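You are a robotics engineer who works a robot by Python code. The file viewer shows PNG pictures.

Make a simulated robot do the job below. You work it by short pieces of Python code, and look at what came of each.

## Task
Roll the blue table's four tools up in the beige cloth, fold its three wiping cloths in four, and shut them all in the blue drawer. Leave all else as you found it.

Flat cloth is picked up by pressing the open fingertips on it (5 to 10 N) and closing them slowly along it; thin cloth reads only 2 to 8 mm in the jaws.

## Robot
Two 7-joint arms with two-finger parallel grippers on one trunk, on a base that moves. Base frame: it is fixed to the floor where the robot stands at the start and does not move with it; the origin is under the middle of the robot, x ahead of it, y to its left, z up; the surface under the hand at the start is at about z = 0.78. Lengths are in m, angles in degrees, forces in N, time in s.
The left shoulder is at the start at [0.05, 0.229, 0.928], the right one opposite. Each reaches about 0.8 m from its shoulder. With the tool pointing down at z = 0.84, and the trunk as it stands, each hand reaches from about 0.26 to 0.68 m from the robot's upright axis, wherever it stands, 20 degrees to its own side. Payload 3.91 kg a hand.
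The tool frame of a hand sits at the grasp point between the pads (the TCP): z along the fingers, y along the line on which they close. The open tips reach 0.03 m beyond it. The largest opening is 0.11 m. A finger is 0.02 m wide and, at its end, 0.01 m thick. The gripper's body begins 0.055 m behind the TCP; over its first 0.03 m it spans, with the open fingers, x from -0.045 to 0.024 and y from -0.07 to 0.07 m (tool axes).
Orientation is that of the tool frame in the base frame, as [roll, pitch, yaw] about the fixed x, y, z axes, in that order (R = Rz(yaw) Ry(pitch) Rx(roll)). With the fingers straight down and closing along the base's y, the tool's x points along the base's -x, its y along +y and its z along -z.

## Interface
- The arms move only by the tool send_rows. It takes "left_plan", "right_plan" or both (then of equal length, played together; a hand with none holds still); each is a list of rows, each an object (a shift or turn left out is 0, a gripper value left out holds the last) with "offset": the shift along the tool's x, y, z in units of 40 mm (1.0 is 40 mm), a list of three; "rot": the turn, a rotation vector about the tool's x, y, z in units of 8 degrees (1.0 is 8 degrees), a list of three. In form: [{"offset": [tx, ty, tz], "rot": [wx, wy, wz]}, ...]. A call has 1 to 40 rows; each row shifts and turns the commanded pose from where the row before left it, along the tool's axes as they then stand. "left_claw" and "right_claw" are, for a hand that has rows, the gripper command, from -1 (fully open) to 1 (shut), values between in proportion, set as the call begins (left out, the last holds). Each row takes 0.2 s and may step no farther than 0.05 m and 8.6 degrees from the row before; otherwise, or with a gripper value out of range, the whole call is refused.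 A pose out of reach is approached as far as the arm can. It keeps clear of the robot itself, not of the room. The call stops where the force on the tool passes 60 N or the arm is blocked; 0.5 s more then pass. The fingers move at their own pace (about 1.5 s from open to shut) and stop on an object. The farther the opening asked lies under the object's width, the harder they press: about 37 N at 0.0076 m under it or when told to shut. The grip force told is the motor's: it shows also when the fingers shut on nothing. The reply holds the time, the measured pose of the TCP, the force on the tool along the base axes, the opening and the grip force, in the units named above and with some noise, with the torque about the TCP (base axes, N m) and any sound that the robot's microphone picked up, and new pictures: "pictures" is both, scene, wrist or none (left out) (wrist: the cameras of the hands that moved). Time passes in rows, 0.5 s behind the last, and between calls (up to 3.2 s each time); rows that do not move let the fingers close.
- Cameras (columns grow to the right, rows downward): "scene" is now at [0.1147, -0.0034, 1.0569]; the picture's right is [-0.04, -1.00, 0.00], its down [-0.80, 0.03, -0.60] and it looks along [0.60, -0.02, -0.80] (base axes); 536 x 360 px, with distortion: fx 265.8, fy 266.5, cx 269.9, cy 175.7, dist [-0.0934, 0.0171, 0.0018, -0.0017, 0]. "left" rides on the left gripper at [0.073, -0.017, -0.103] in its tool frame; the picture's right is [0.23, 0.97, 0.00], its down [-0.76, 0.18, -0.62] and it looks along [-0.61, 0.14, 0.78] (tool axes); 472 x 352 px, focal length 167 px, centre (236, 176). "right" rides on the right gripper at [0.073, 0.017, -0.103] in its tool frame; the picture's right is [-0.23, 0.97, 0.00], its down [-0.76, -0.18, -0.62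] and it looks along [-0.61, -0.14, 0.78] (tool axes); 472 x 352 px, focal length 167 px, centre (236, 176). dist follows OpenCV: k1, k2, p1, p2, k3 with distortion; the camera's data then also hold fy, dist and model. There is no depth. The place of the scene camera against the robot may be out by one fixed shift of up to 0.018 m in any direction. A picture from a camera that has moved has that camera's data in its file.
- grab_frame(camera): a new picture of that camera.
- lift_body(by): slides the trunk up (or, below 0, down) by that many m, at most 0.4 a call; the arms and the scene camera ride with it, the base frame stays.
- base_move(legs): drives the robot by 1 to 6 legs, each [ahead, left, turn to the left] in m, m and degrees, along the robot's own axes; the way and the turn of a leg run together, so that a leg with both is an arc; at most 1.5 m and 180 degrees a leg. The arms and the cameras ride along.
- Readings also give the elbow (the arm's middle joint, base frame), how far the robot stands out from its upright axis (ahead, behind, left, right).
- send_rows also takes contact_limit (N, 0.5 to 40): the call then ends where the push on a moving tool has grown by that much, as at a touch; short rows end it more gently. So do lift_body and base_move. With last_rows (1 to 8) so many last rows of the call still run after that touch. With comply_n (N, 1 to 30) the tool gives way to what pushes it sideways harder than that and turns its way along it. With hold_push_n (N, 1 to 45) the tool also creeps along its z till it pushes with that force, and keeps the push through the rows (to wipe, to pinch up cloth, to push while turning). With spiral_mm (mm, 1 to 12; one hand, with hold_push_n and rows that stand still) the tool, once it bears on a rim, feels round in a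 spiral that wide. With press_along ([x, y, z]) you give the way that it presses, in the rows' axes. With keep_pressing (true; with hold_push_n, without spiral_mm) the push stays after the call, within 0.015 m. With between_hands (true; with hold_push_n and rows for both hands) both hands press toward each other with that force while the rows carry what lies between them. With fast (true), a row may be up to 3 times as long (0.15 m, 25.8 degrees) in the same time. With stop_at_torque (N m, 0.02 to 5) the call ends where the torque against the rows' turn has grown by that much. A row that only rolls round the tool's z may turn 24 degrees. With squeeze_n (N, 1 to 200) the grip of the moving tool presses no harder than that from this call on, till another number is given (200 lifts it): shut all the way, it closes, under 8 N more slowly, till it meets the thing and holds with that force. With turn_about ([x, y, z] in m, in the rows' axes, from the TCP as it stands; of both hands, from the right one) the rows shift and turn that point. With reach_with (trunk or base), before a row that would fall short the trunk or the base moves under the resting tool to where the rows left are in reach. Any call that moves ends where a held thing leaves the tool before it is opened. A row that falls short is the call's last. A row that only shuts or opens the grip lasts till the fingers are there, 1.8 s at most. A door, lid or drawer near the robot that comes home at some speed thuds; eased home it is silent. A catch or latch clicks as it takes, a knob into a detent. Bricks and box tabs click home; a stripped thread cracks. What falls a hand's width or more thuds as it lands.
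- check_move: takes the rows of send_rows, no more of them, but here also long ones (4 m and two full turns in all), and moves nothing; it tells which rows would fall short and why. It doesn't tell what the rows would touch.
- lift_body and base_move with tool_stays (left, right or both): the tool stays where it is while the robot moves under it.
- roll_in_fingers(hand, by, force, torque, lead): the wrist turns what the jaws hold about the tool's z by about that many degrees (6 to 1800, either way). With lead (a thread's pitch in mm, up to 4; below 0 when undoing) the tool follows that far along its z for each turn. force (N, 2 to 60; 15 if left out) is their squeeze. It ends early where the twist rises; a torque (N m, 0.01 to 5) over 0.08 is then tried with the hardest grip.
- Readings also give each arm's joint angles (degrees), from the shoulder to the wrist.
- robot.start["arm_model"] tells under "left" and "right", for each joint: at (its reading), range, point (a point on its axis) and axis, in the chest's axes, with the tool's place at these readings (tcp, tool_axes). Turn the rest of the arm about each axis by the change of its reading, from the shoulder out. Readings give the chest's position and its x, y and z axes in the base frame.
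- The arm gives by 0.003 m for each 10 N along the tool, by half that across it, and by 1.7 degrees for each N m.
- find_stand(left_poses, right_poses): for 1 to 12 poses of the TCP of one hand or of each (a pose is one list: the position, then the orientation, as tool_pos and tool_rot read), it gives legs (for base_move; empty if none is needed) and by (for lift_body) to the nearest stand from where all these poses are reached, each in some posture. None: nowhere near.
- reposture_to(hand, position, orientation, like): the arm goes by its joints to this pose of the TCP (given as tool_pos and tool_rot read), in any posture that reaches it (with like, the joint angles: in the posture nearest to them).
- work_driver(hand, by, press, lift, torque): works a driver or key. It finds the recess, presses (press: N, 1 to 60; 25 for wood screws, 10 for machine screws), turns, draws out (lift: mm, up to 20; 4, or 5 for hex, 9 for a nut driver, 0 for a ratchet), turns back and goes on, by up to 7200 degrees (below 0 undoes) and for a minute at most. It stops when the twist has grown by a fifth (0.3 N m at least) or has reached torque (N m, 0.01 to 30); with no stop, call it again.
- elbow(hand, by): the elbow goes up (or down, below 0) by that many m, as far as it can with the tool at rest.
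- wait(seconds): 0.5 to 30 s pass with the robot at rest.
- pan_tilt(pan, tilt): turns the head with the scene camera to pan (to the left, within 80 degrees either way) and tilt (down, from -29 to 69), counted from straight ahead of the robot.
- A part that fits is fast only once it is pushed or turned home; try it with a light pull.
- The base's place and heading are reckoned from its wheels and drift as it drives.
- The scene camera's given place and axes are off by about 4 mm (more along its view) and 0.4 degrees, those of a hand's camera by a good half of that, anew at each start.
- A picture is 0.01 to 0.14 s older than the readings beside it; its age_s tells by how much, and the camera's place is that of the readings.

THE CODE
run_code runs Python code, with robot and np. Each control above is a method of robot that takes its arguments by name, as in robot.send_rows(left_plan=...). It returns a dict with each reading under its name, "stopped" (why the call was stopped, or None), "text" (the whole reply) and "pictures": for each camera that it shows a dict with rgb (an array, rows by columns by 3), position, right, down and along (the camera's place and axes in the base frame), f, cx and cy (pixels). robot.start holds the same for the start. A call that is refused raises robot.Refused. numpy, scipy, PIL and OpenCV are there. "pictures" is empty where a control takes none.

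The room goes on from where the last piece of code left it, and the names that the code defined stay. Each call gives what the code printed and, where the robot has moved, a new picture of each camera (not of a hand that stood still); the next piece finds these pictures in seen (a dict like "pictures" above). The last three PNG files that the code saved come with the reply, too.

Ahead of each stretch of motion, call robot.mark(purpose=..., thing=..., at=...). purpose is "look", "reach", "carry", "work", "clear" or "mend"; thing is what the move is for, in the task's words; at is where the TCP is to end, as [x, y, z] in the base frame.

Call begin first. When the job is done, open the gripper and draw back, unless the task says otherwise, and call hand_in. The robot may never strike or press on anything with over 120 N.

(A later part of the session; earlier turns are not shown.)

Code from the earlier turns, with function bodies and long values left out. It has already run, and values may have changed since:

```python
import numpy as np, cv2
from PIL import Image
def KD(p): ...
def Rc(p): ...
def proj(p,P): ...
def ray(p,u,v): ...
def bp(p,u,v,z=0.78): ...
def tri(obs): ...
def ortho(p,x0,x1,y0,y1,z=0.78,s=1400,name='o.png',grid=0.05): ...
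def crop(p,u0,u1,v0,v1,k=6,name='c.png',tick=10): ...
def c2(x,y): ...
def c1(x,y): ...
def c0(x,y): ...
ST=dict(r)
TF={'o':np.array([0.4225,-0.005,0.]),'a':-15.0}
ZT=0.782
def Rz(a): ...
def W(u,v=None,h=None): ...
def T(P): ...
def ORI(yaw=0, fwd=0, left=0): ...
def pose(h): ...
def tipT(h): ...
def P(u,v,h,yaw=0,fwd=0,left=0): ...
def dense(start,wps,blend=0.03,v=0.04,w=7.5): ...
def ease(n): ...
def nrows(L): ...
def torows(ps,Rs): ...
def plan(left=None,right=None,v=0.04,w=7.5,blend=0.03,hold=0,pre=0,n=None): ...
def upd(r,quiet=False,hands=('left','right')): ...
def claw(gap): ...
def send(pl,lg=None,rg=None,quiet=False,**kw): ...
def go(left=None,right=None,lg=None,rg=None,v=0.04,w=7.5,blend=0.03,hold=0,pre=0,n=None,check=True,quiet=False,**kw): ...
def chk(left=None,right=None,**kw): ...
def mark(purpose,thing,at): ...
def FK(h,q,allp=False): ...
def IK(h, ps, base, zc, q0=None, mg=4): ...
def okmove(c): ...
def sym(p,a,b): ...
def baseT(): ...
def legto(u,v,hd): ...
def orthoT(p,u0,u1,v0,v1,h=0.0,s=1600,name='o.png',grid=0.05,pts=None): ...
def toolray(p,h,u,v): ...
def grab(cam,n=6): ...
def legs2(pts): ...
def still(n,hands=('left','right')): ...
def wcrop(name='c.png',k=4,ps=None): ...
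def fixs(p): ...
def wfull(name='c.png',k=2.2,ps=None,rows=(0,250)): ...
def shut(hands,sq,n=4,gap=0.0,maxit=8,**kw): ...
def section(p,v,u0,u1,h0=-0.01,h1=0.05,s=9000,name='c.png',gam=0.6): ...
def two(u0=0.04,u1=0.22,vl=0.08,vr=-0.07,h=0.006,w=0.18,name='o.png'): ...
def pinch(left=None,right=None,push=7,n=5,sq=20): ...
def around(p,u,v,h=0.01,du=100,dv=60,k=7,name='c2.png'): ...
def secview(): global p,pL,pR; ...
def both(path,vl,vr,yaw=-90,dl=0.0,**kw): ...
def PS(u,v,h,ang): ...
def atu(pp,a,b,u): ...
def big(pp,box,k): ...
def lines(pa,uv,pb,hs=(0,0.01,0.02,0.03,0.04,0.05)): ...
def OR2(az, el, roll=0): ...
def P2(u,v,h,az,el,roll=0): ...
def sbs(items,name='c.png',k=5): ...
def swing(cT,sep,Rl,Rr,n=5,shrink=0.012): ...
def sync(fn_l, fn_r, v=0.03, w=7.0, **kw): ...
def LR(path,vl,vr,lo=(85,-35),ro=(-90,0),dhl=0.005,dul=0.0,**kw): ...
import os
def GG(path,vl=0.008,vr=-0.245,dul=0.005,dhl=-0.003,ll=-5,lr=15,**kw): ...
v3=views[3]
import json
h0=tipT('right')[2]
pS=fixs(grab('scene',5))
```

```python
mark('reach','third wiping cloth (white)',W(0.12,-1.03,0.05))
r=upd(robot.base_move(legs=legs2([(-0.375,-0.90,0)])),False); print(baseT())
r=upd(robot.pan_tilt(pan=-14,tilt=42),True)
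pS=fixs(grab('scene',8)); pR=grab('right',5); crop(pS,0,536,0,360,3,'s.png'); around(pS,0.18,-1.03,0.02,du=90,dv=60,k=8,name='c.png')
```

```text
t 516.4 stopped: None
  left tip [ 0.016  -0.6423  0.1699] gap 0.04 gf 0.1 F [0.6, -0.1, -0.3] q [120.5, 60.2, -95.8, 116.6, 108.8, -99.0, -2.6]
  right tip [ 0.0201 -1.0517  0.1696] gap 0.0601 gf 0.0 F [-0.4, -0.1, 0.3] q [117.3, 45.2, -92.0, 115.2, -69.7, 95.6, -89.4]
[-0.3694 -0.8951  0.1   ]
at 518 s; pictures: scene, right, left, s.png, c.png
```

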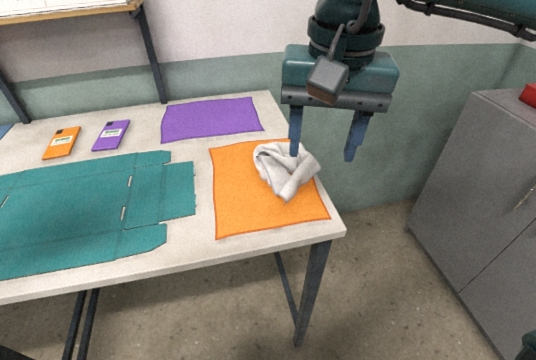

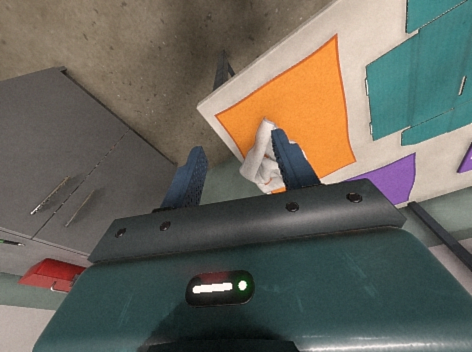

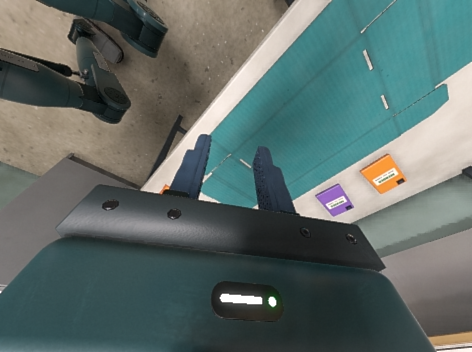

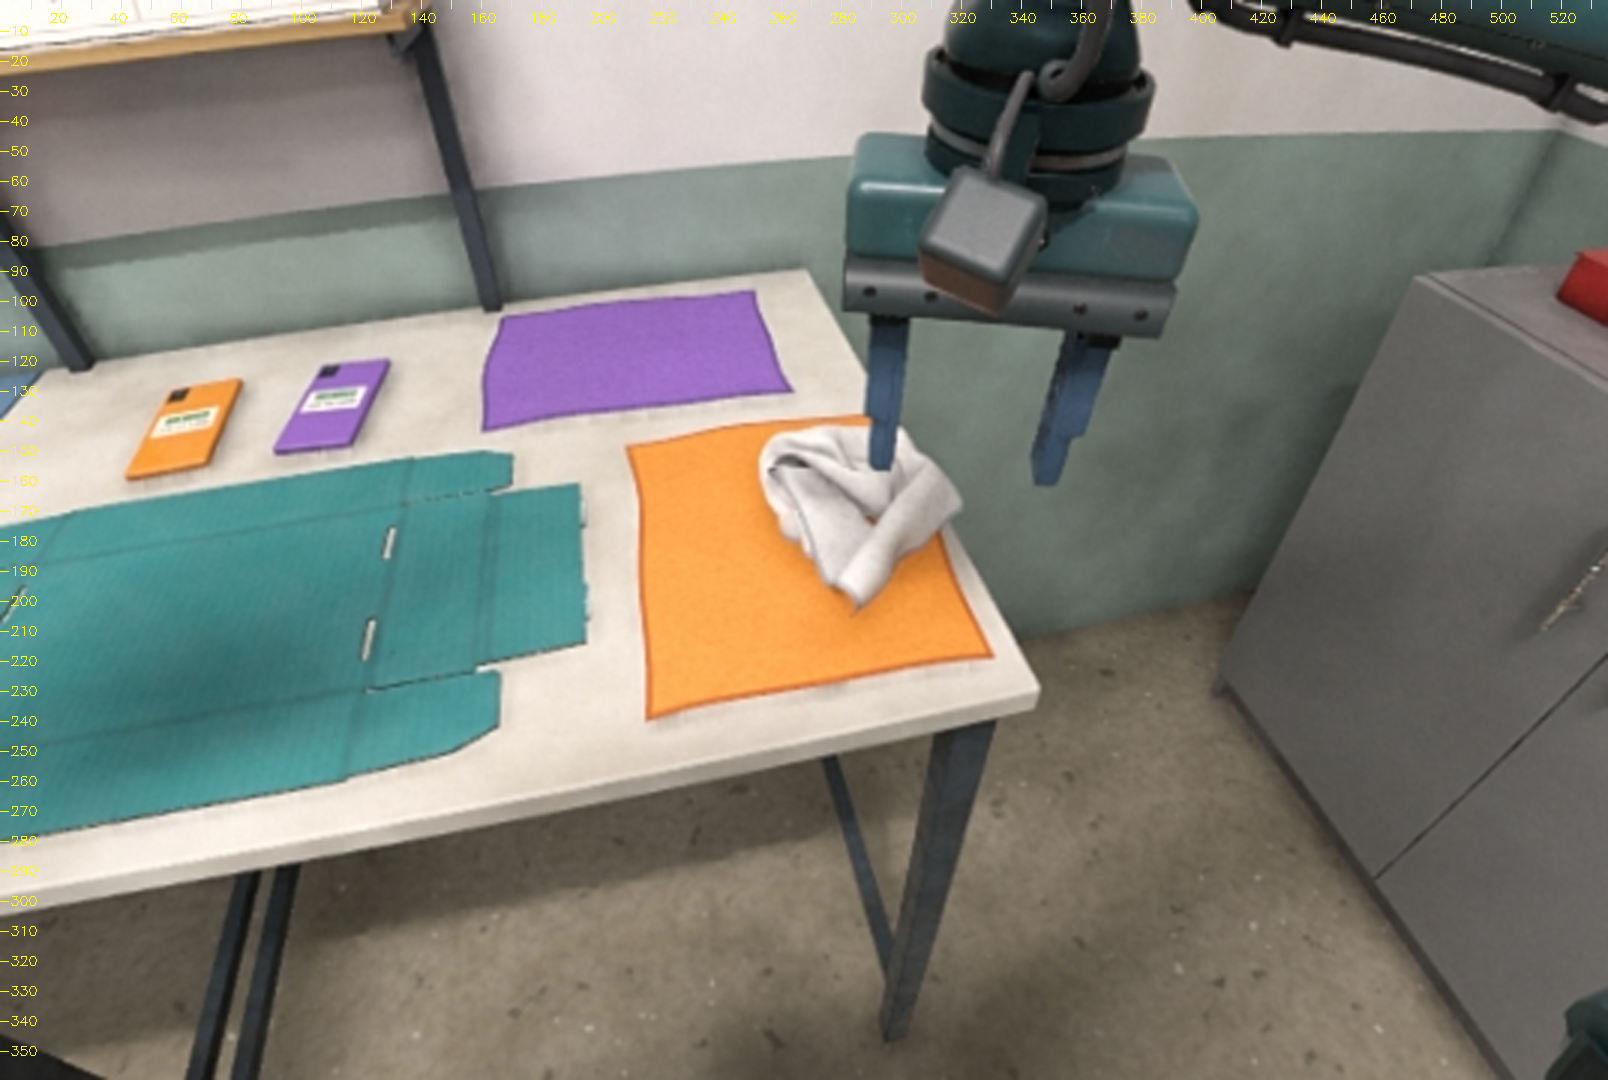

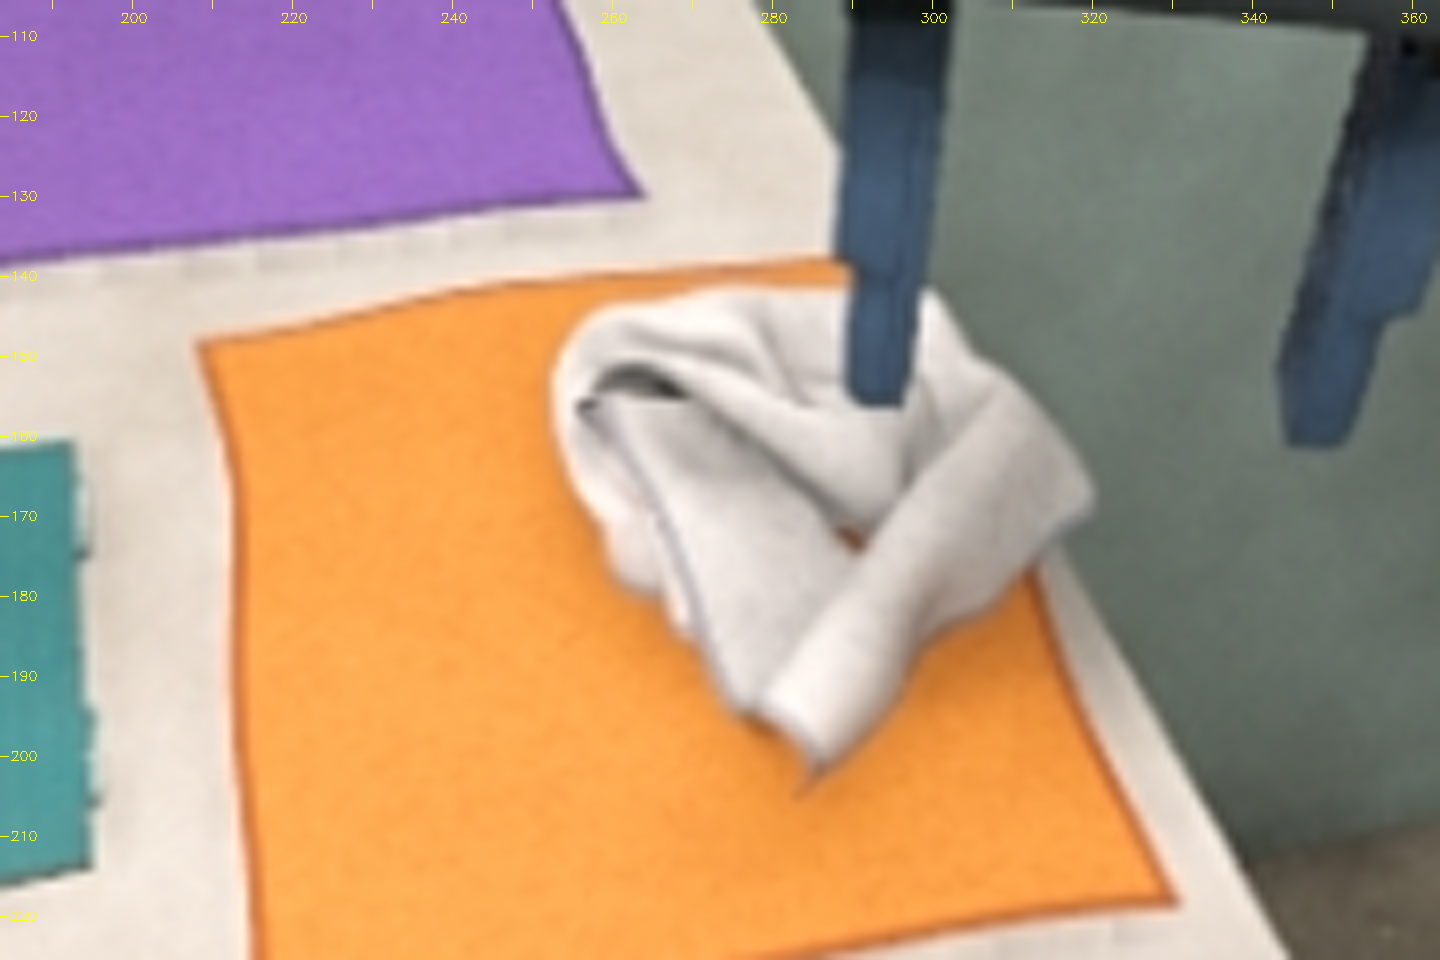

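```python
fs=sorted(os.listdir('pics'),key=lambda f:(int(f.split('_')[0]),f))
cand=[]
back=Rz(TF['a']).apply([-1,0,0.0])
for f in fs:
    if f.endswith('.json') and ('left' in f or 'right' in f):
        j=json.load(open('pics/'+f)); cand.append((float(np.dot(j['along'],back)),f,np.round(j['position'],2)))
cand.sort(key=lambda x:-x[0]); seenp=[]; pick=[]
for s_,f,p_ in cand:
    if all(np.linalg.norm(p_-q_)>0.12 for q_ in seenp): seenp.append(p_); pick.append((s_,f))
    if len(pick)==6: break
print(pick)
ims=[cv2.resize(np.array(Image.open('pics/'+f.replace('.json','.png')).convert('RGB')),None,fx=1.3,fy=1.3,interpolation=cv2.INTER_CUBIC) for s_,f in pick]
Image.fromarray(np.vstack([np.hstack(ims[:3]),np.hstack(ims[3:])])).save('c.png')
```

```text
[(0.6566027497000464, '242_right.json'), (0.4551736332348649, '256_left.json'), (0.4206937357923078, '124_right.json'), (0.41326561961906894, '867_left.json'), (0.36780357080186543, '048_right.json'), (0.34386314745784025, '1533_right.json')]
at 518 s; pictures: c.png
```

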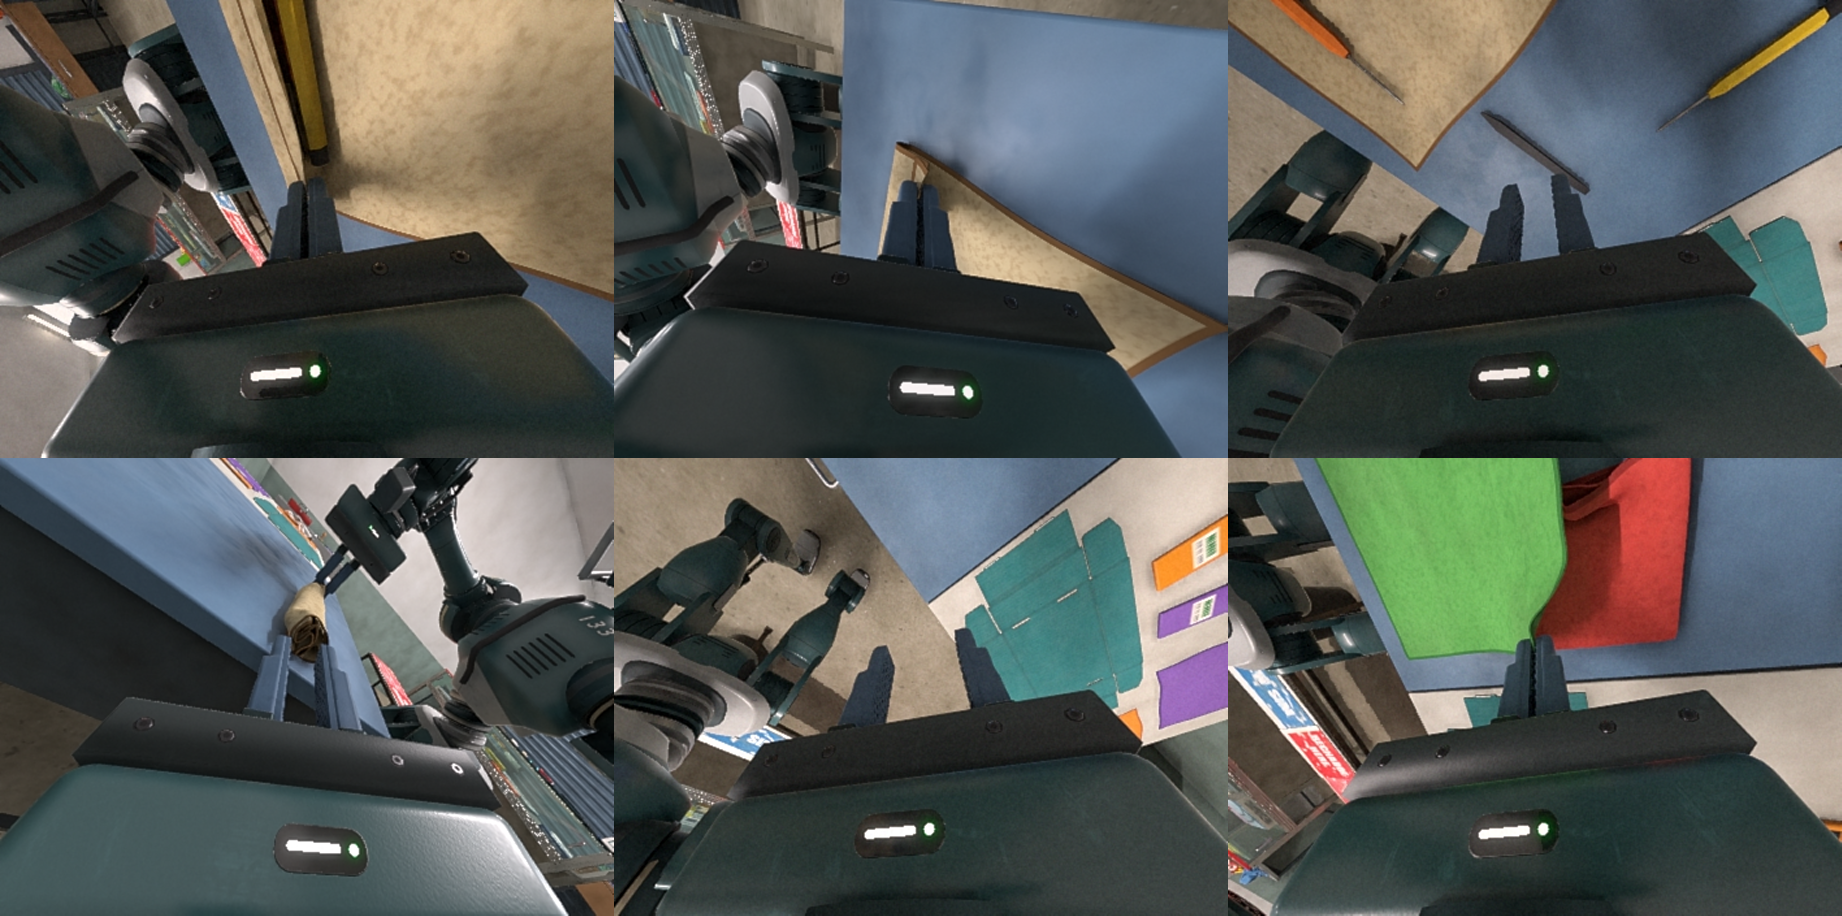

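```python
sc=[]
for f in fs:
    if f.endswith('_scene.json'):
        j=json.load(open('pics/'+f)); sc.append((T(np.array(j['position']))[0],f,j['along'][2]))
sc.sort(); print(sc[:3])
wr=[]
for f in fs:
    if f.endswith('.json') and ('left' in f or 'right' in f):
        j=json.load(open('pics/'+f)); t=T(np.array(j['position']))
        if t[0]<-0.05: wr.append((round(t[2],3),f,t.round(2)))
wr.sort(key=lambda x:x[0]); pick=[];seenp=[]
for s_,f,p_ in wr:
    if all(np.linalg.norm(p_-q_)>0.06 for q_ in seenp): seenp.append(p_); pick.append(f)
    if len(pick)==5: break
print(pick,seenp)
ims=[cv2.resize(np.array(Image.open('pics/'+f.replace('.json','.png')).convert('RGB')),(614,458),interpolation=cv2.INTER_CUBIC) for f in pick+[sc[0][1]]]
Image.fromarray(np.vstack([np.hstack(ims[:3]),np.hstack(ims[3:])])).save('c.png')
```

```text
[(np.float64(-0.44068430283353643), '941_scene.json', -0.7058), (np.float64(-0.44058771025090754), '893_scene.json', -0.706), (np.float64(-0.44058771025090754), '894_scene.json', -0.706)]
['906_right.json', '909_right.json', '928_left.json', '941_left.json', '906_left.json'] [array([-0.12,  0.07,  0.03]), array([-0.3 ,  0.07,  0.03]), array([-0.24,  0.2 ,  0.06]), array([-0.14,  0.23,  0.26]), array([-0.12,  0.33,  0.26])]
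at 518 s; pictures: c.png
```

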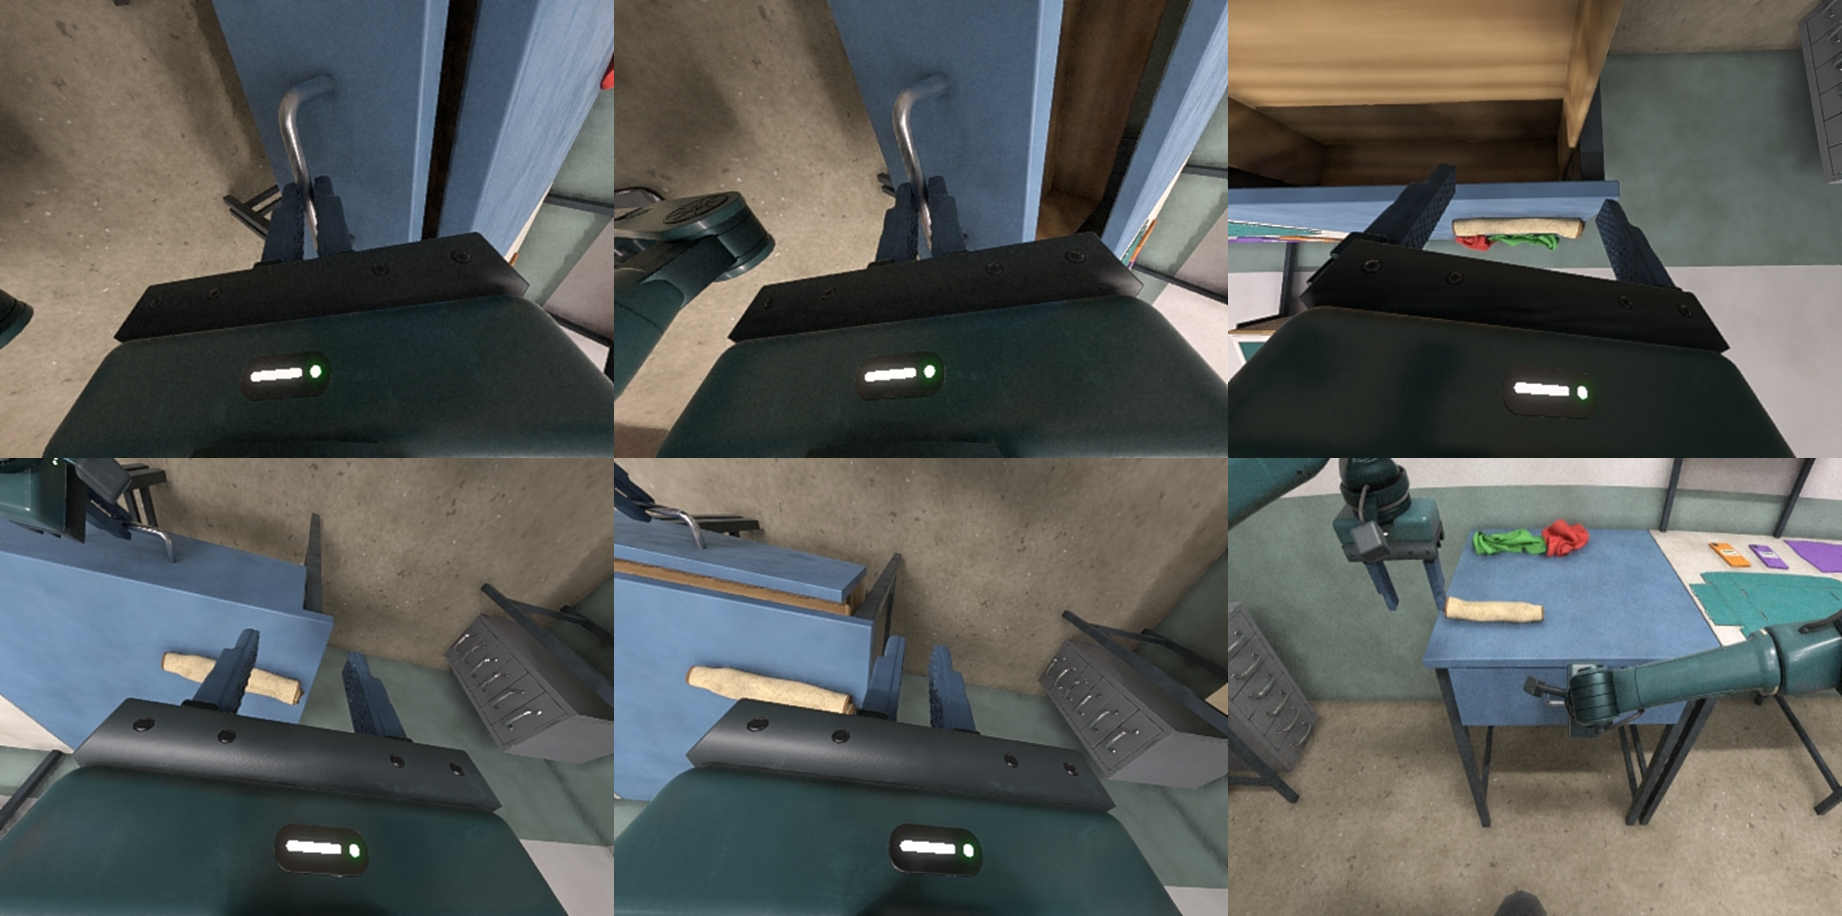

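```python
pS=fixs(grab('scene',12)); pR=grab('right',8)
def enh(p,lo=120,hi=255):
    q=dict(p); q['rgb']=np.clip((p['rgb'].astype(float)-lo)/(hi-lo)*255,0,255).astype(np.uint8); return q
crop(enh(pS,100,255),245,328,135,212,12,'c.png'); crop(enh(pR,60,240),230,300,108,200,10,'c2.png')
for nm,a in [('or near L',(216,239)),('or near R',(331,218)),('or far L',(208,148)),('tbl corner',(346,230))]: print(nm,T(bp(pS,*a,ZT)))
for nm,a,b in [('or near L',(216,239),(337,34.5)),('or near R',(331,218),(215,115.5)),('or far L',(208,148),(356,161))]:
    X,e=tri([(pS,*a),(pR,*b)]); print(nm,T(X),np.round(e,4),T(bp(pR,*b,ZT)))
```

```text
or near L [ 0.0401 -0.8913  0.    ]
or near R [ 0.0369 -1.101   0.    ]
or far L [ 0.3091 -0.8946  0.    ]
tbl corner [ 0.0052 -1.1164  0.    ]
or near L [ 0.0362 -0.891   0.007 ] [0.0012 0.0012] [ 0.0393 -0.887   0.    ]
or near R [ 0.0362 -1.0985  0.0016] [0.0017 0.0017] [ 0.0374 -1.0974  0.    ]
or far L [ 0.2885 -0.8956  0.0142] [0.0002 0.0002] [ 0.3054 -0.8899  0.    ]
at 518 s; pictures: c.png, c2.png
```

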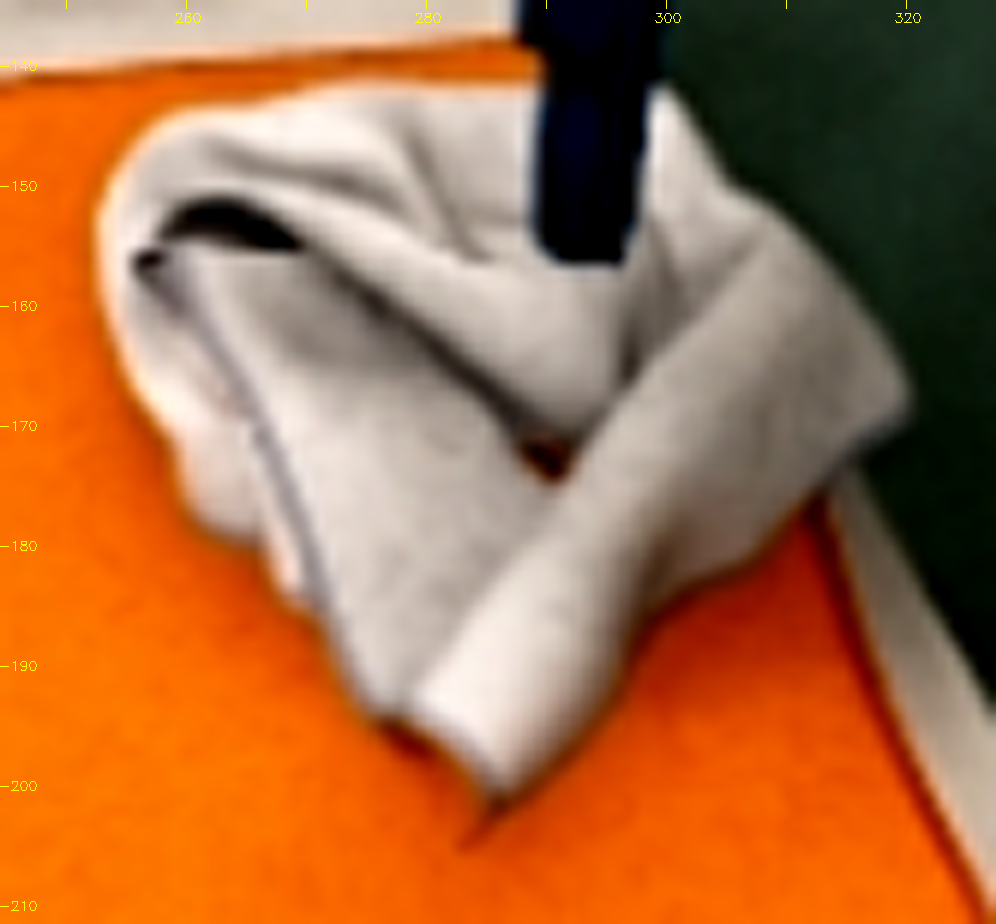

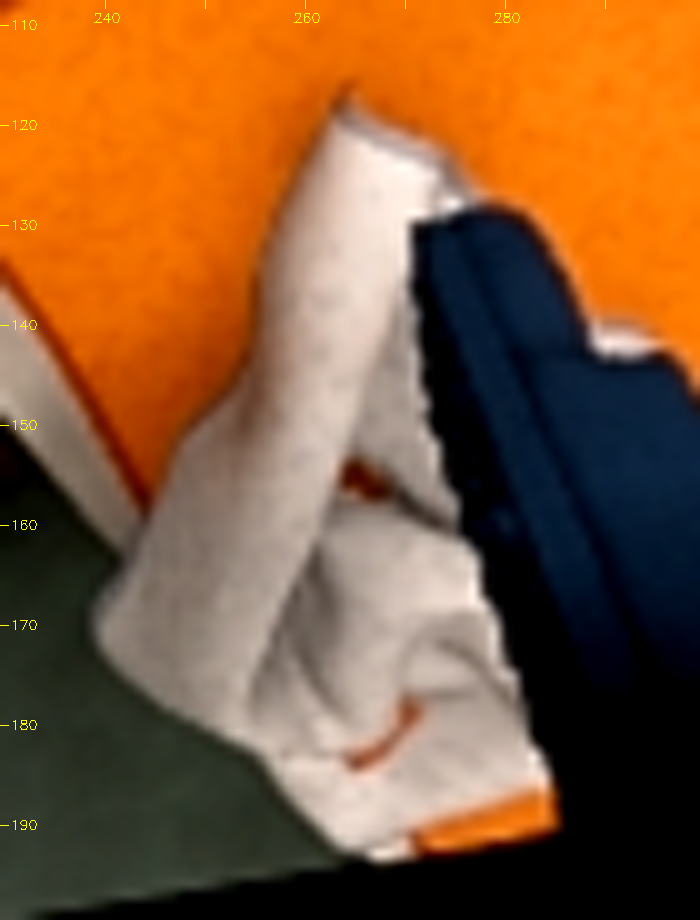

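```python
for nm,a,b in [('corner',(283,205),(264.6,116)),('lobe tip',(286,201),(263,119)),('lobe left',(279,193),(273,125)),('right end',(320,167),(239,170)),('hole',(290,172.5),(266,155.5))]:
    X,e=tri([(pS,*a),(pR,*b)]); print(nm,T(X),np.round(e,4))
pR0=pR; pS0=pS
go(right=[P(0.10,-1.055,0.085,-35,18)],rg=0.05,v=0.03,quiet=True)
pS=fixs(grab('scene',6)); pR=grab('right',8); crop(enh(pR,40,250),170,330,70,215,7,'c.png')
```

```text
corner [ 0.0872 -1.0228  0.0016] [0.0003 0.0003]
lobe tip [ 0.0839 -1.0271  0.0153] [0.0004 0.0004]
lobe left [ 0.0987 -1.017   0.0245] [0.0008 0.0008]
right end [ 0.1561 -1.1222  0.0205] [0.0008 0.0008]
hole [ 0.1562 -1.0563  0.0183] [0.0005 0.0005]
at 519 s; pictures: scene, right, c.png
```

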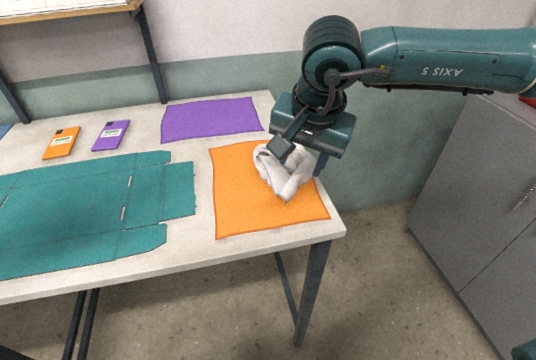

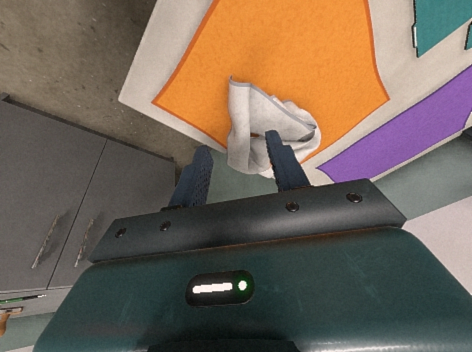

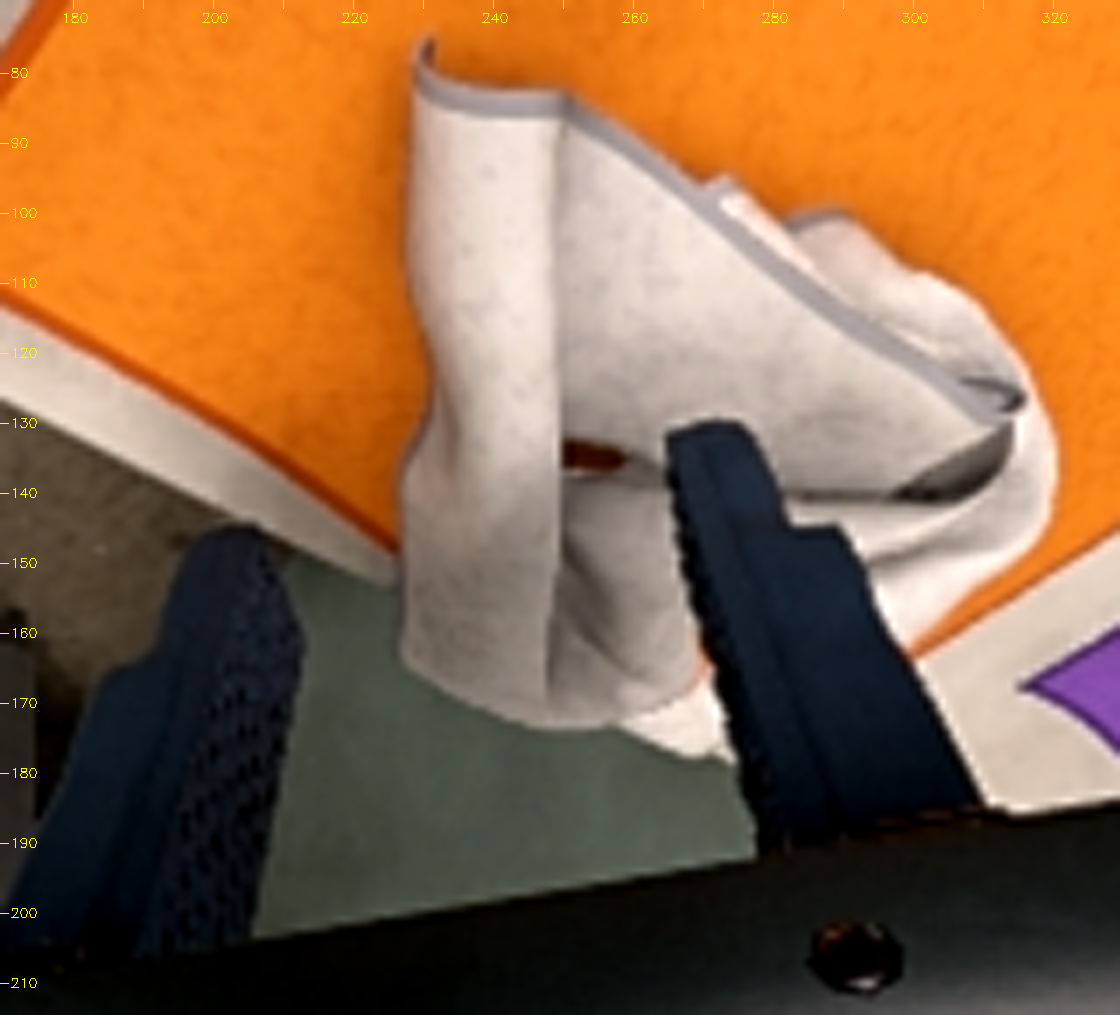

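```python
for nm,a,b,s in [('corner',(264.6,116),(231.3,74.8),(283,205)),('lobe left',(273,124),(250,84),(279,193.5))]:
    X,e=tri([(pR0,*a),(pR,*b),(pS0,*s)]); print(nm,T(X),np.round(e,4))
    X,e=tri([(pR0,*a),(pR,*b)]); print('   ',T(X),np.round(e,4))
print(T(bp(pR,231.3,74.8,ZT+0.002)))
a=orthoT(enh(pR,40,250),0.05,0.2,-1.11,-0.96,h=0.018,s=5500,grid=0.02,name=None); b=orthoT(enh(pS,60,255),0.05,0.2,-1.11,-0.96,h=0.018,s=5500,grid=0.02,name=None)
Image.fromarray(np.hstack([a,b])).save('o.png'); print(T(pR['position']))
for nm,b in [('or near R',(151,103)),('tbl corner',(118,99))]: print(nm,T(bp(pR,*b,ZT)))
```

```text
corner [ 0.0896 -1.023  -0.0012] [0.0008 0.001  0.0008]
    [ 0.0944 -1.0234 -0.0119] [0.0006 0.0006]
lobe left [ 0.1    -1.0158  0.0223] [0.0011 0.0028 0.0023]
    [ 0.1207 -1.0166 -0.0149] [0.001 0.001]
[ 0.0893 -1.0221  0.002 ]
[ 0.0114 -0.999   0.196 ]
or near R [ 0.0379 -1.0998  0.    ]
tbl corner [ 0.0108 -1.1144  0.    ]
at 519 s; pictures: o.png
```

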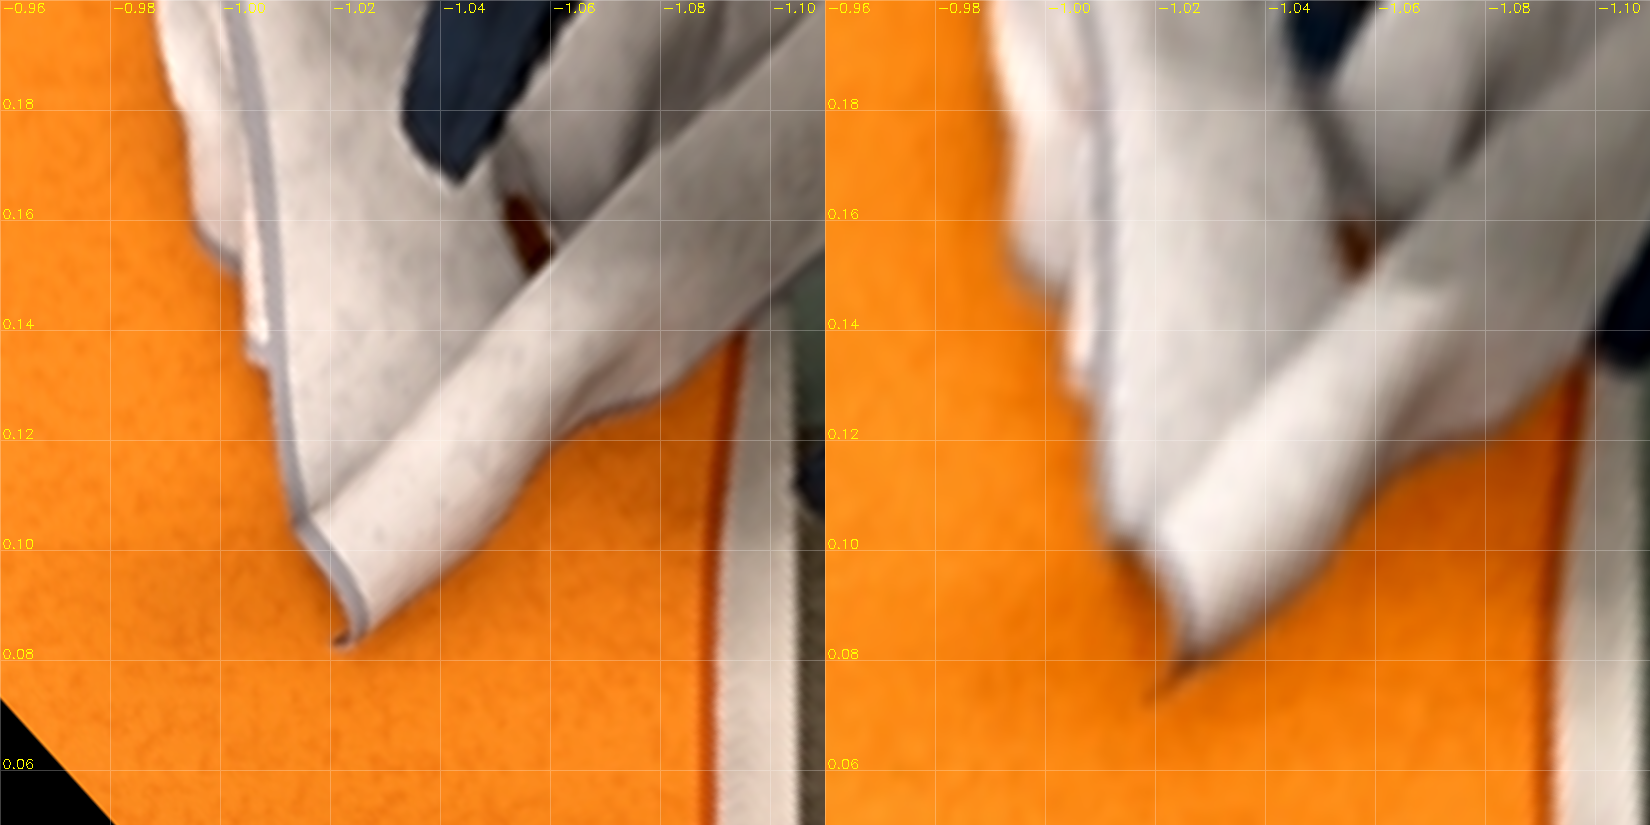

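```python
zc=ST['chest position'][2]; print(zc,ST['right_joint angles'])
for az,el in [(-50,35),(-45,35),(-40,35),(-45,42)]:
    d=np.array([np.cos(np.radians(az)),np.sin(np.radians(az)),0]); m=np.array([0.098,-1.017,0.022])
    print(az,el,IK('right',P2(*(m-0.03*d),az,el,90),baseT(),zc),IK('right',P2(*(m+0.025*d),az,el,90),baseT(),zc),IK('left',P2(*(m+0.025*d),az,el,-90),baseT(),zc))
az=-48;d=np.array([np.cos(np.radians(az)),np.sin(np.radians(az)),0])
chk(right=[P2(*(m-0.03*d+[0,0,0.045]),az,55,45),P2(*(m-0.03*d+[0,0,0.01]),az,35,90)],v=0.03,w=8);
```

```text
1.0179 [107.4, 45.1, -99.5, 115.0, -94.6, 81.3, -74.1]
-50 35 (array([ 107.,   -1., -122.,  106., -106.,  104.,   64.]), 0.0) (array([  98.,   13., -114.,  106., -122.,  111.,   52.]), 0.0) (array([ 50.,  11., -64., 105.,  28., -63., 119.]), 0.0)
-45 35 (array([ 106.,    2., -121.,  110., -111.,  105.,   62.]), 0.0) (array([ 105.,   11., -122.,  109., -119.,  103.,   54.]), 0.0) (array([ 51.,  10., -66., 106.,  23., -66., 126.]), 0.0)
-40 35 (array([  99.,    8., -115.,  115., -121.,  111.,   56.]), 0.0) (array([  93.,   18., -110.,  112., -133.,  111.,   44.]), 0.0) (array([ 50.,   8., -67., 106.,  18., -70., 131.]), 0.0)
-45 42 (array([  97.,   11., -109.,  111., -118.,  111.,   54.]), 0.0) (array([  91.,   20., -104.,  109., -128.,  111.,   42.]), 0.0) (array([ 59.,   9., -70., 102.,  32., -70., 129.]), 0.0)
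16 every row is in reach
at 519 s; pictures: scene
```

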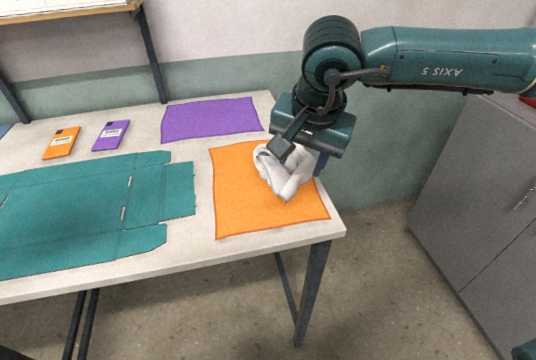

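```python
mark('reach','third wiping cloth (white)',P2(*(m+0.02*d),az,35,90))
go(right=[P2(*(m-0.03*d+[0,0,0.045]),az,55,45),P2(*(m-0.03*d+[0,0,0.01]),az,35,90)],v=0.03,w=8,rg=0.03)
pR1=pR; pR=grab('right',8); pS=fixs(grab('scene',5)); crop(enh(pR,40,250),190,320,60,190,8,'c.png')
```

```text
t 522.5 stopped: None
  right tip [ 0.0776 -0.9949  0.0327] gap 0.0302 gf 0.0 F [-1.2, -0.4, 0.1] q [110.1, 0.0, -122.6, 108.6, -105.4, 102.9, 63.2]
   ["right joints allow a turn about the tool's z of: [110.0, -230.0]"]
at 523 s; pictures: scene, right, c.png
```

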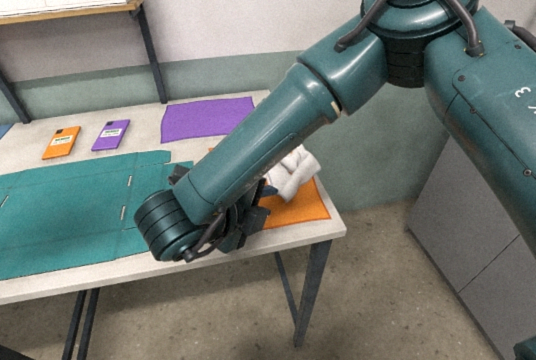

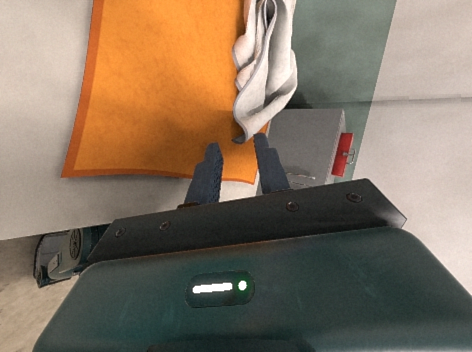

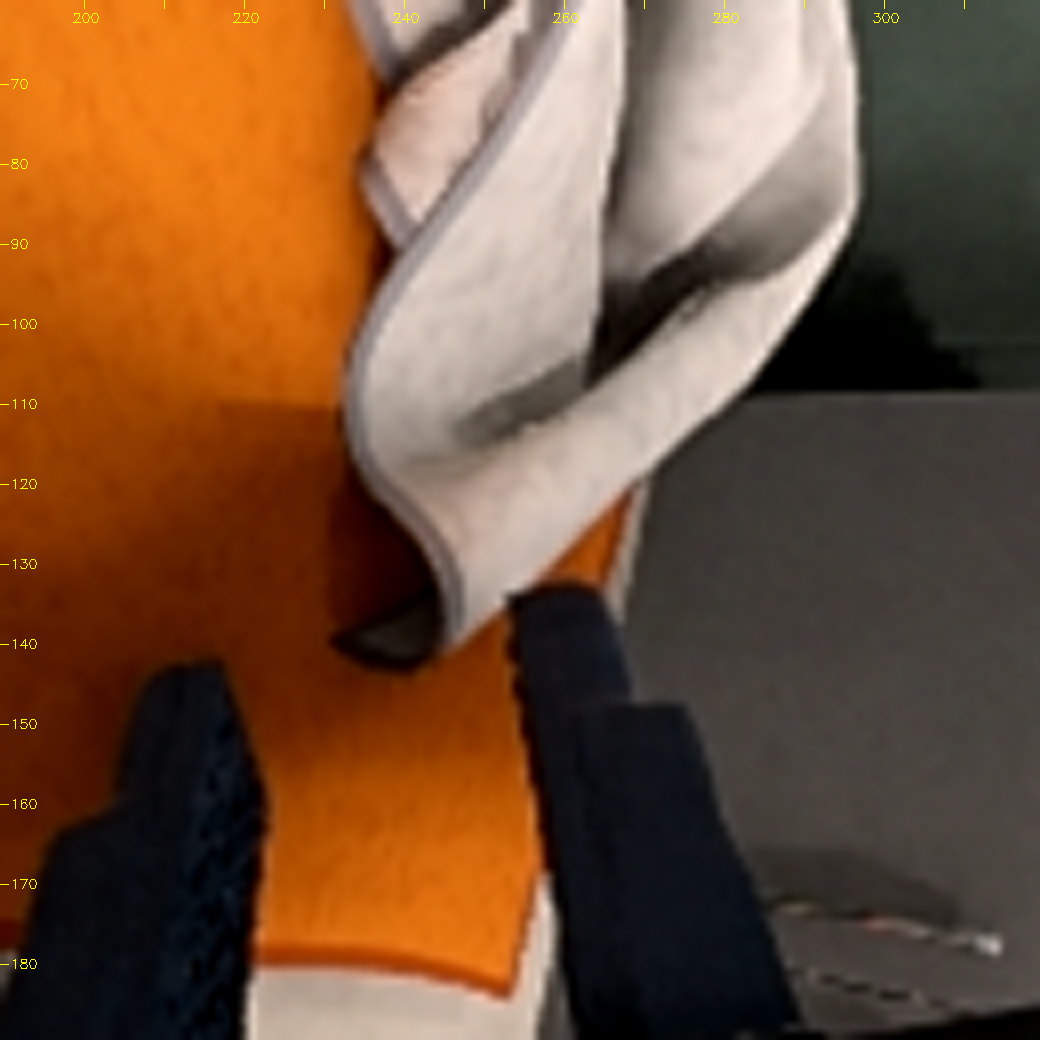

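```python
def curve3(pa,A,pb,B,n=300):
    A=np.array(A,float);B=np.array(B,float)
    s=np.r_[0,np.cumsum(np.linalg.norm(np.diff(B,axis=0),axis=1))]; t=np.linspace(0,s[-1],n); Bd=np.stack([np.interp(t,s,B[:,j]) for j in (0,1)],1)
    for a in A:
        res=[tri([(pa,*a),(pb,*b)]) for b in Bd]; e=np.array([r[1][0] for r in res])
        idx=[i for i in range(n) if e[i]<0.0008 and e[i]<=e[max(i-1,0)] and e[i]<=e[min(i+1,n-1)]] or [int(e.argmin())]
        print(a,[(T(res[i][0]).round(4).tolist(),round(float(e[i]),4)) for i in idx])
Anow=[(231,140),(235,142),(240,143),(244,141),(244.5,135),(243,129),(238,123),(234,118),(232.5,110),(233.5,102),(238,93),(246,82)]
Bprev=[(231.3,74.8),(229.5,76.5),(228.5,79),(230,80.5),(238,82),(250,82.7),(260,89),(270,97),(285,109)]
curve3(pR,Anow,pR1,Bprev)
for b in [(61,177),(253,184)]: print(T(bp(pR,*b,ZT+0.001)))
X,e=tri([(pR,61,177.5),(pR1,151,103)]); print(T(X),e)
```

```text
[231. 140.] [([0.0891, -1.0221, 0.0031], 0.0003), ([0.09, -1.0262, -0.0], 0.0)]
[235. 142.] [([0.087, -1.0214, 0.0095], 0.0007), ([0.0884, -1.0266, 0.0059], 0.0)]
[240. 143.] [([0.0877, -1.0251, 0.0141], 0.0)]
[244. 141.] [([0.0898, -1.0212, 0.0215], 0.0)]
[244.5 135. ] [([0.0952, -1.0168, 0.0235], 0.0)]
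[243. 129.] [([0.1004, -1.0136, 0.0224], 0.0)]
[238. 123.] [([0.1063, -1.0134, 0.0147], 0.0001)]
[234. 118.] [([0.1114, -1.0137, 0.0079], 0.0)]
[232.5 110. ] [([0.1196, -1.0127, 0.0045], 0.0001)]
[233.5 102. ] [([0.1275, -1.0114, 0.0048], 0.0001)]
[238.  93.] [([0.136, -1.01, 0.0095], 0.0001)]
[246.  82.] [([0.1452, -1.008, 0.0183], 0.0)]
[ 0.0391 -0.8919  0.001 ]
[ 0.039  -1.1004  0.001 ]
[ 0.0459 -0.8964  0.2818] [np.float64(0.07136507070826287), np.float64(0.07136507070826277)]
at 523 s; pictures: none, as the robot has not moved
```

```python
nn=np.array([-d[1],d[0],0]); m=np.array([0.098,-1.017,0.0237])-0.001*nn
go(right=[P2(*(m-0.012*d+[0,0,0.0005]),az,33,90),P2(*(m+0.017*d),az,33,90)],v=0.009,blend=0.004)
pR=grab('right',6); crop(enh(pR,20,250),190,320,80,200,8,'c.png')
```

```text
t 524.2 stopped: None
  right tip [ 0.1082 -1.0302  0.0237] gap 0.0302 gf 0.0 F [-0.2, -0.3, 0.0] q [109.9, 4.4, -127.4, 107.7, -110.5, 99.3, 60.2]
   ["right joints allow a turn about the tool's z of: [120.0, -230.0]"]
at 524 s; pictures: scene, right, c.png
```

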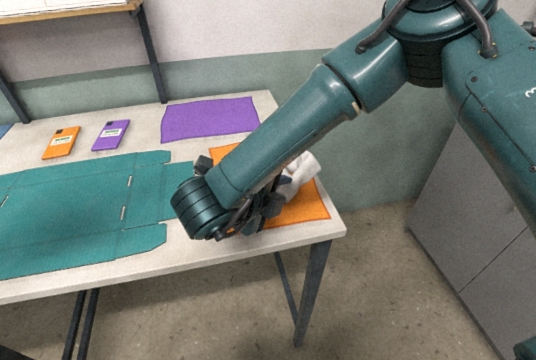

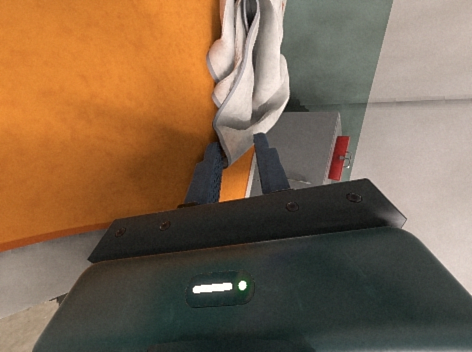

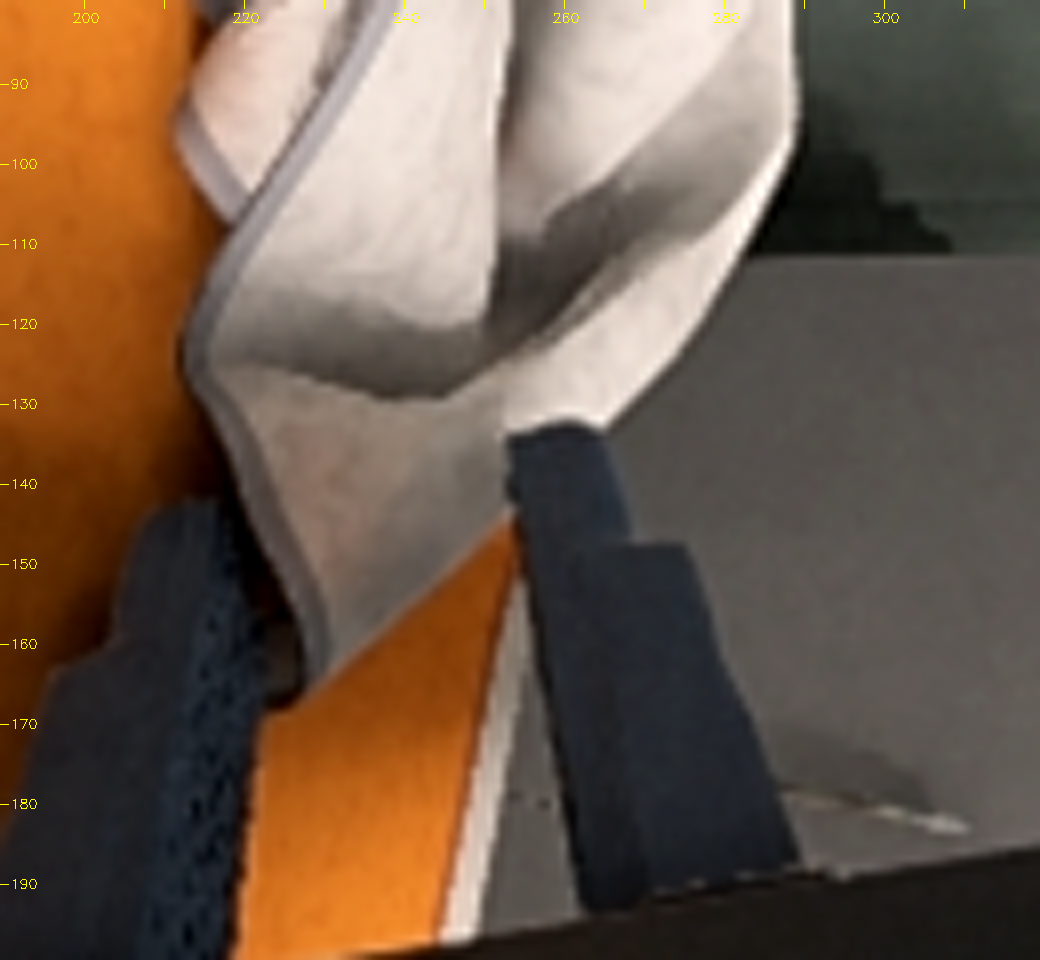

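```python
go(right=[P2(*(m+0.018*d+[0,0,-0.003]),az,33,90)],rg=0.0,squeeze_n=25,n=3,quiet=True)
shut(['right'],25,n=1)
mark('carry','third wiping cloth (white)',P(0.17,-1.02,0.42,-90,50))
go(right=[P2(0.118,-1.032,0.06,-44,34,90),P2(0.15,-1.035,0.16,-30,36,90)],v=0.02,blend=0.015)
pR=grab('right',4); pS=fixs(grab('scene',5)); crop(pS,170,400,40,260,5,'c.png')
```

```text
shut [('right', 0.0018, 22.5, array([ 0.1097, -1.0313,  0.02  ]), [-0.6, 0.2, 0.1])]
t 528.6 stopped: None
  right tip [ 0.1494 -1.0352  0.1605] gap 0.0018 gf 21.9 F [-0.5, 0.0, 0.4] q [128.3, 19.8, -120.3, 114.3, -110.6, 88.3, 31.1]
   ["right joints allow a turn about the tool's z of: [150.0, -210.0]"]
at 529 s; pictures: scene, right, c.png
```

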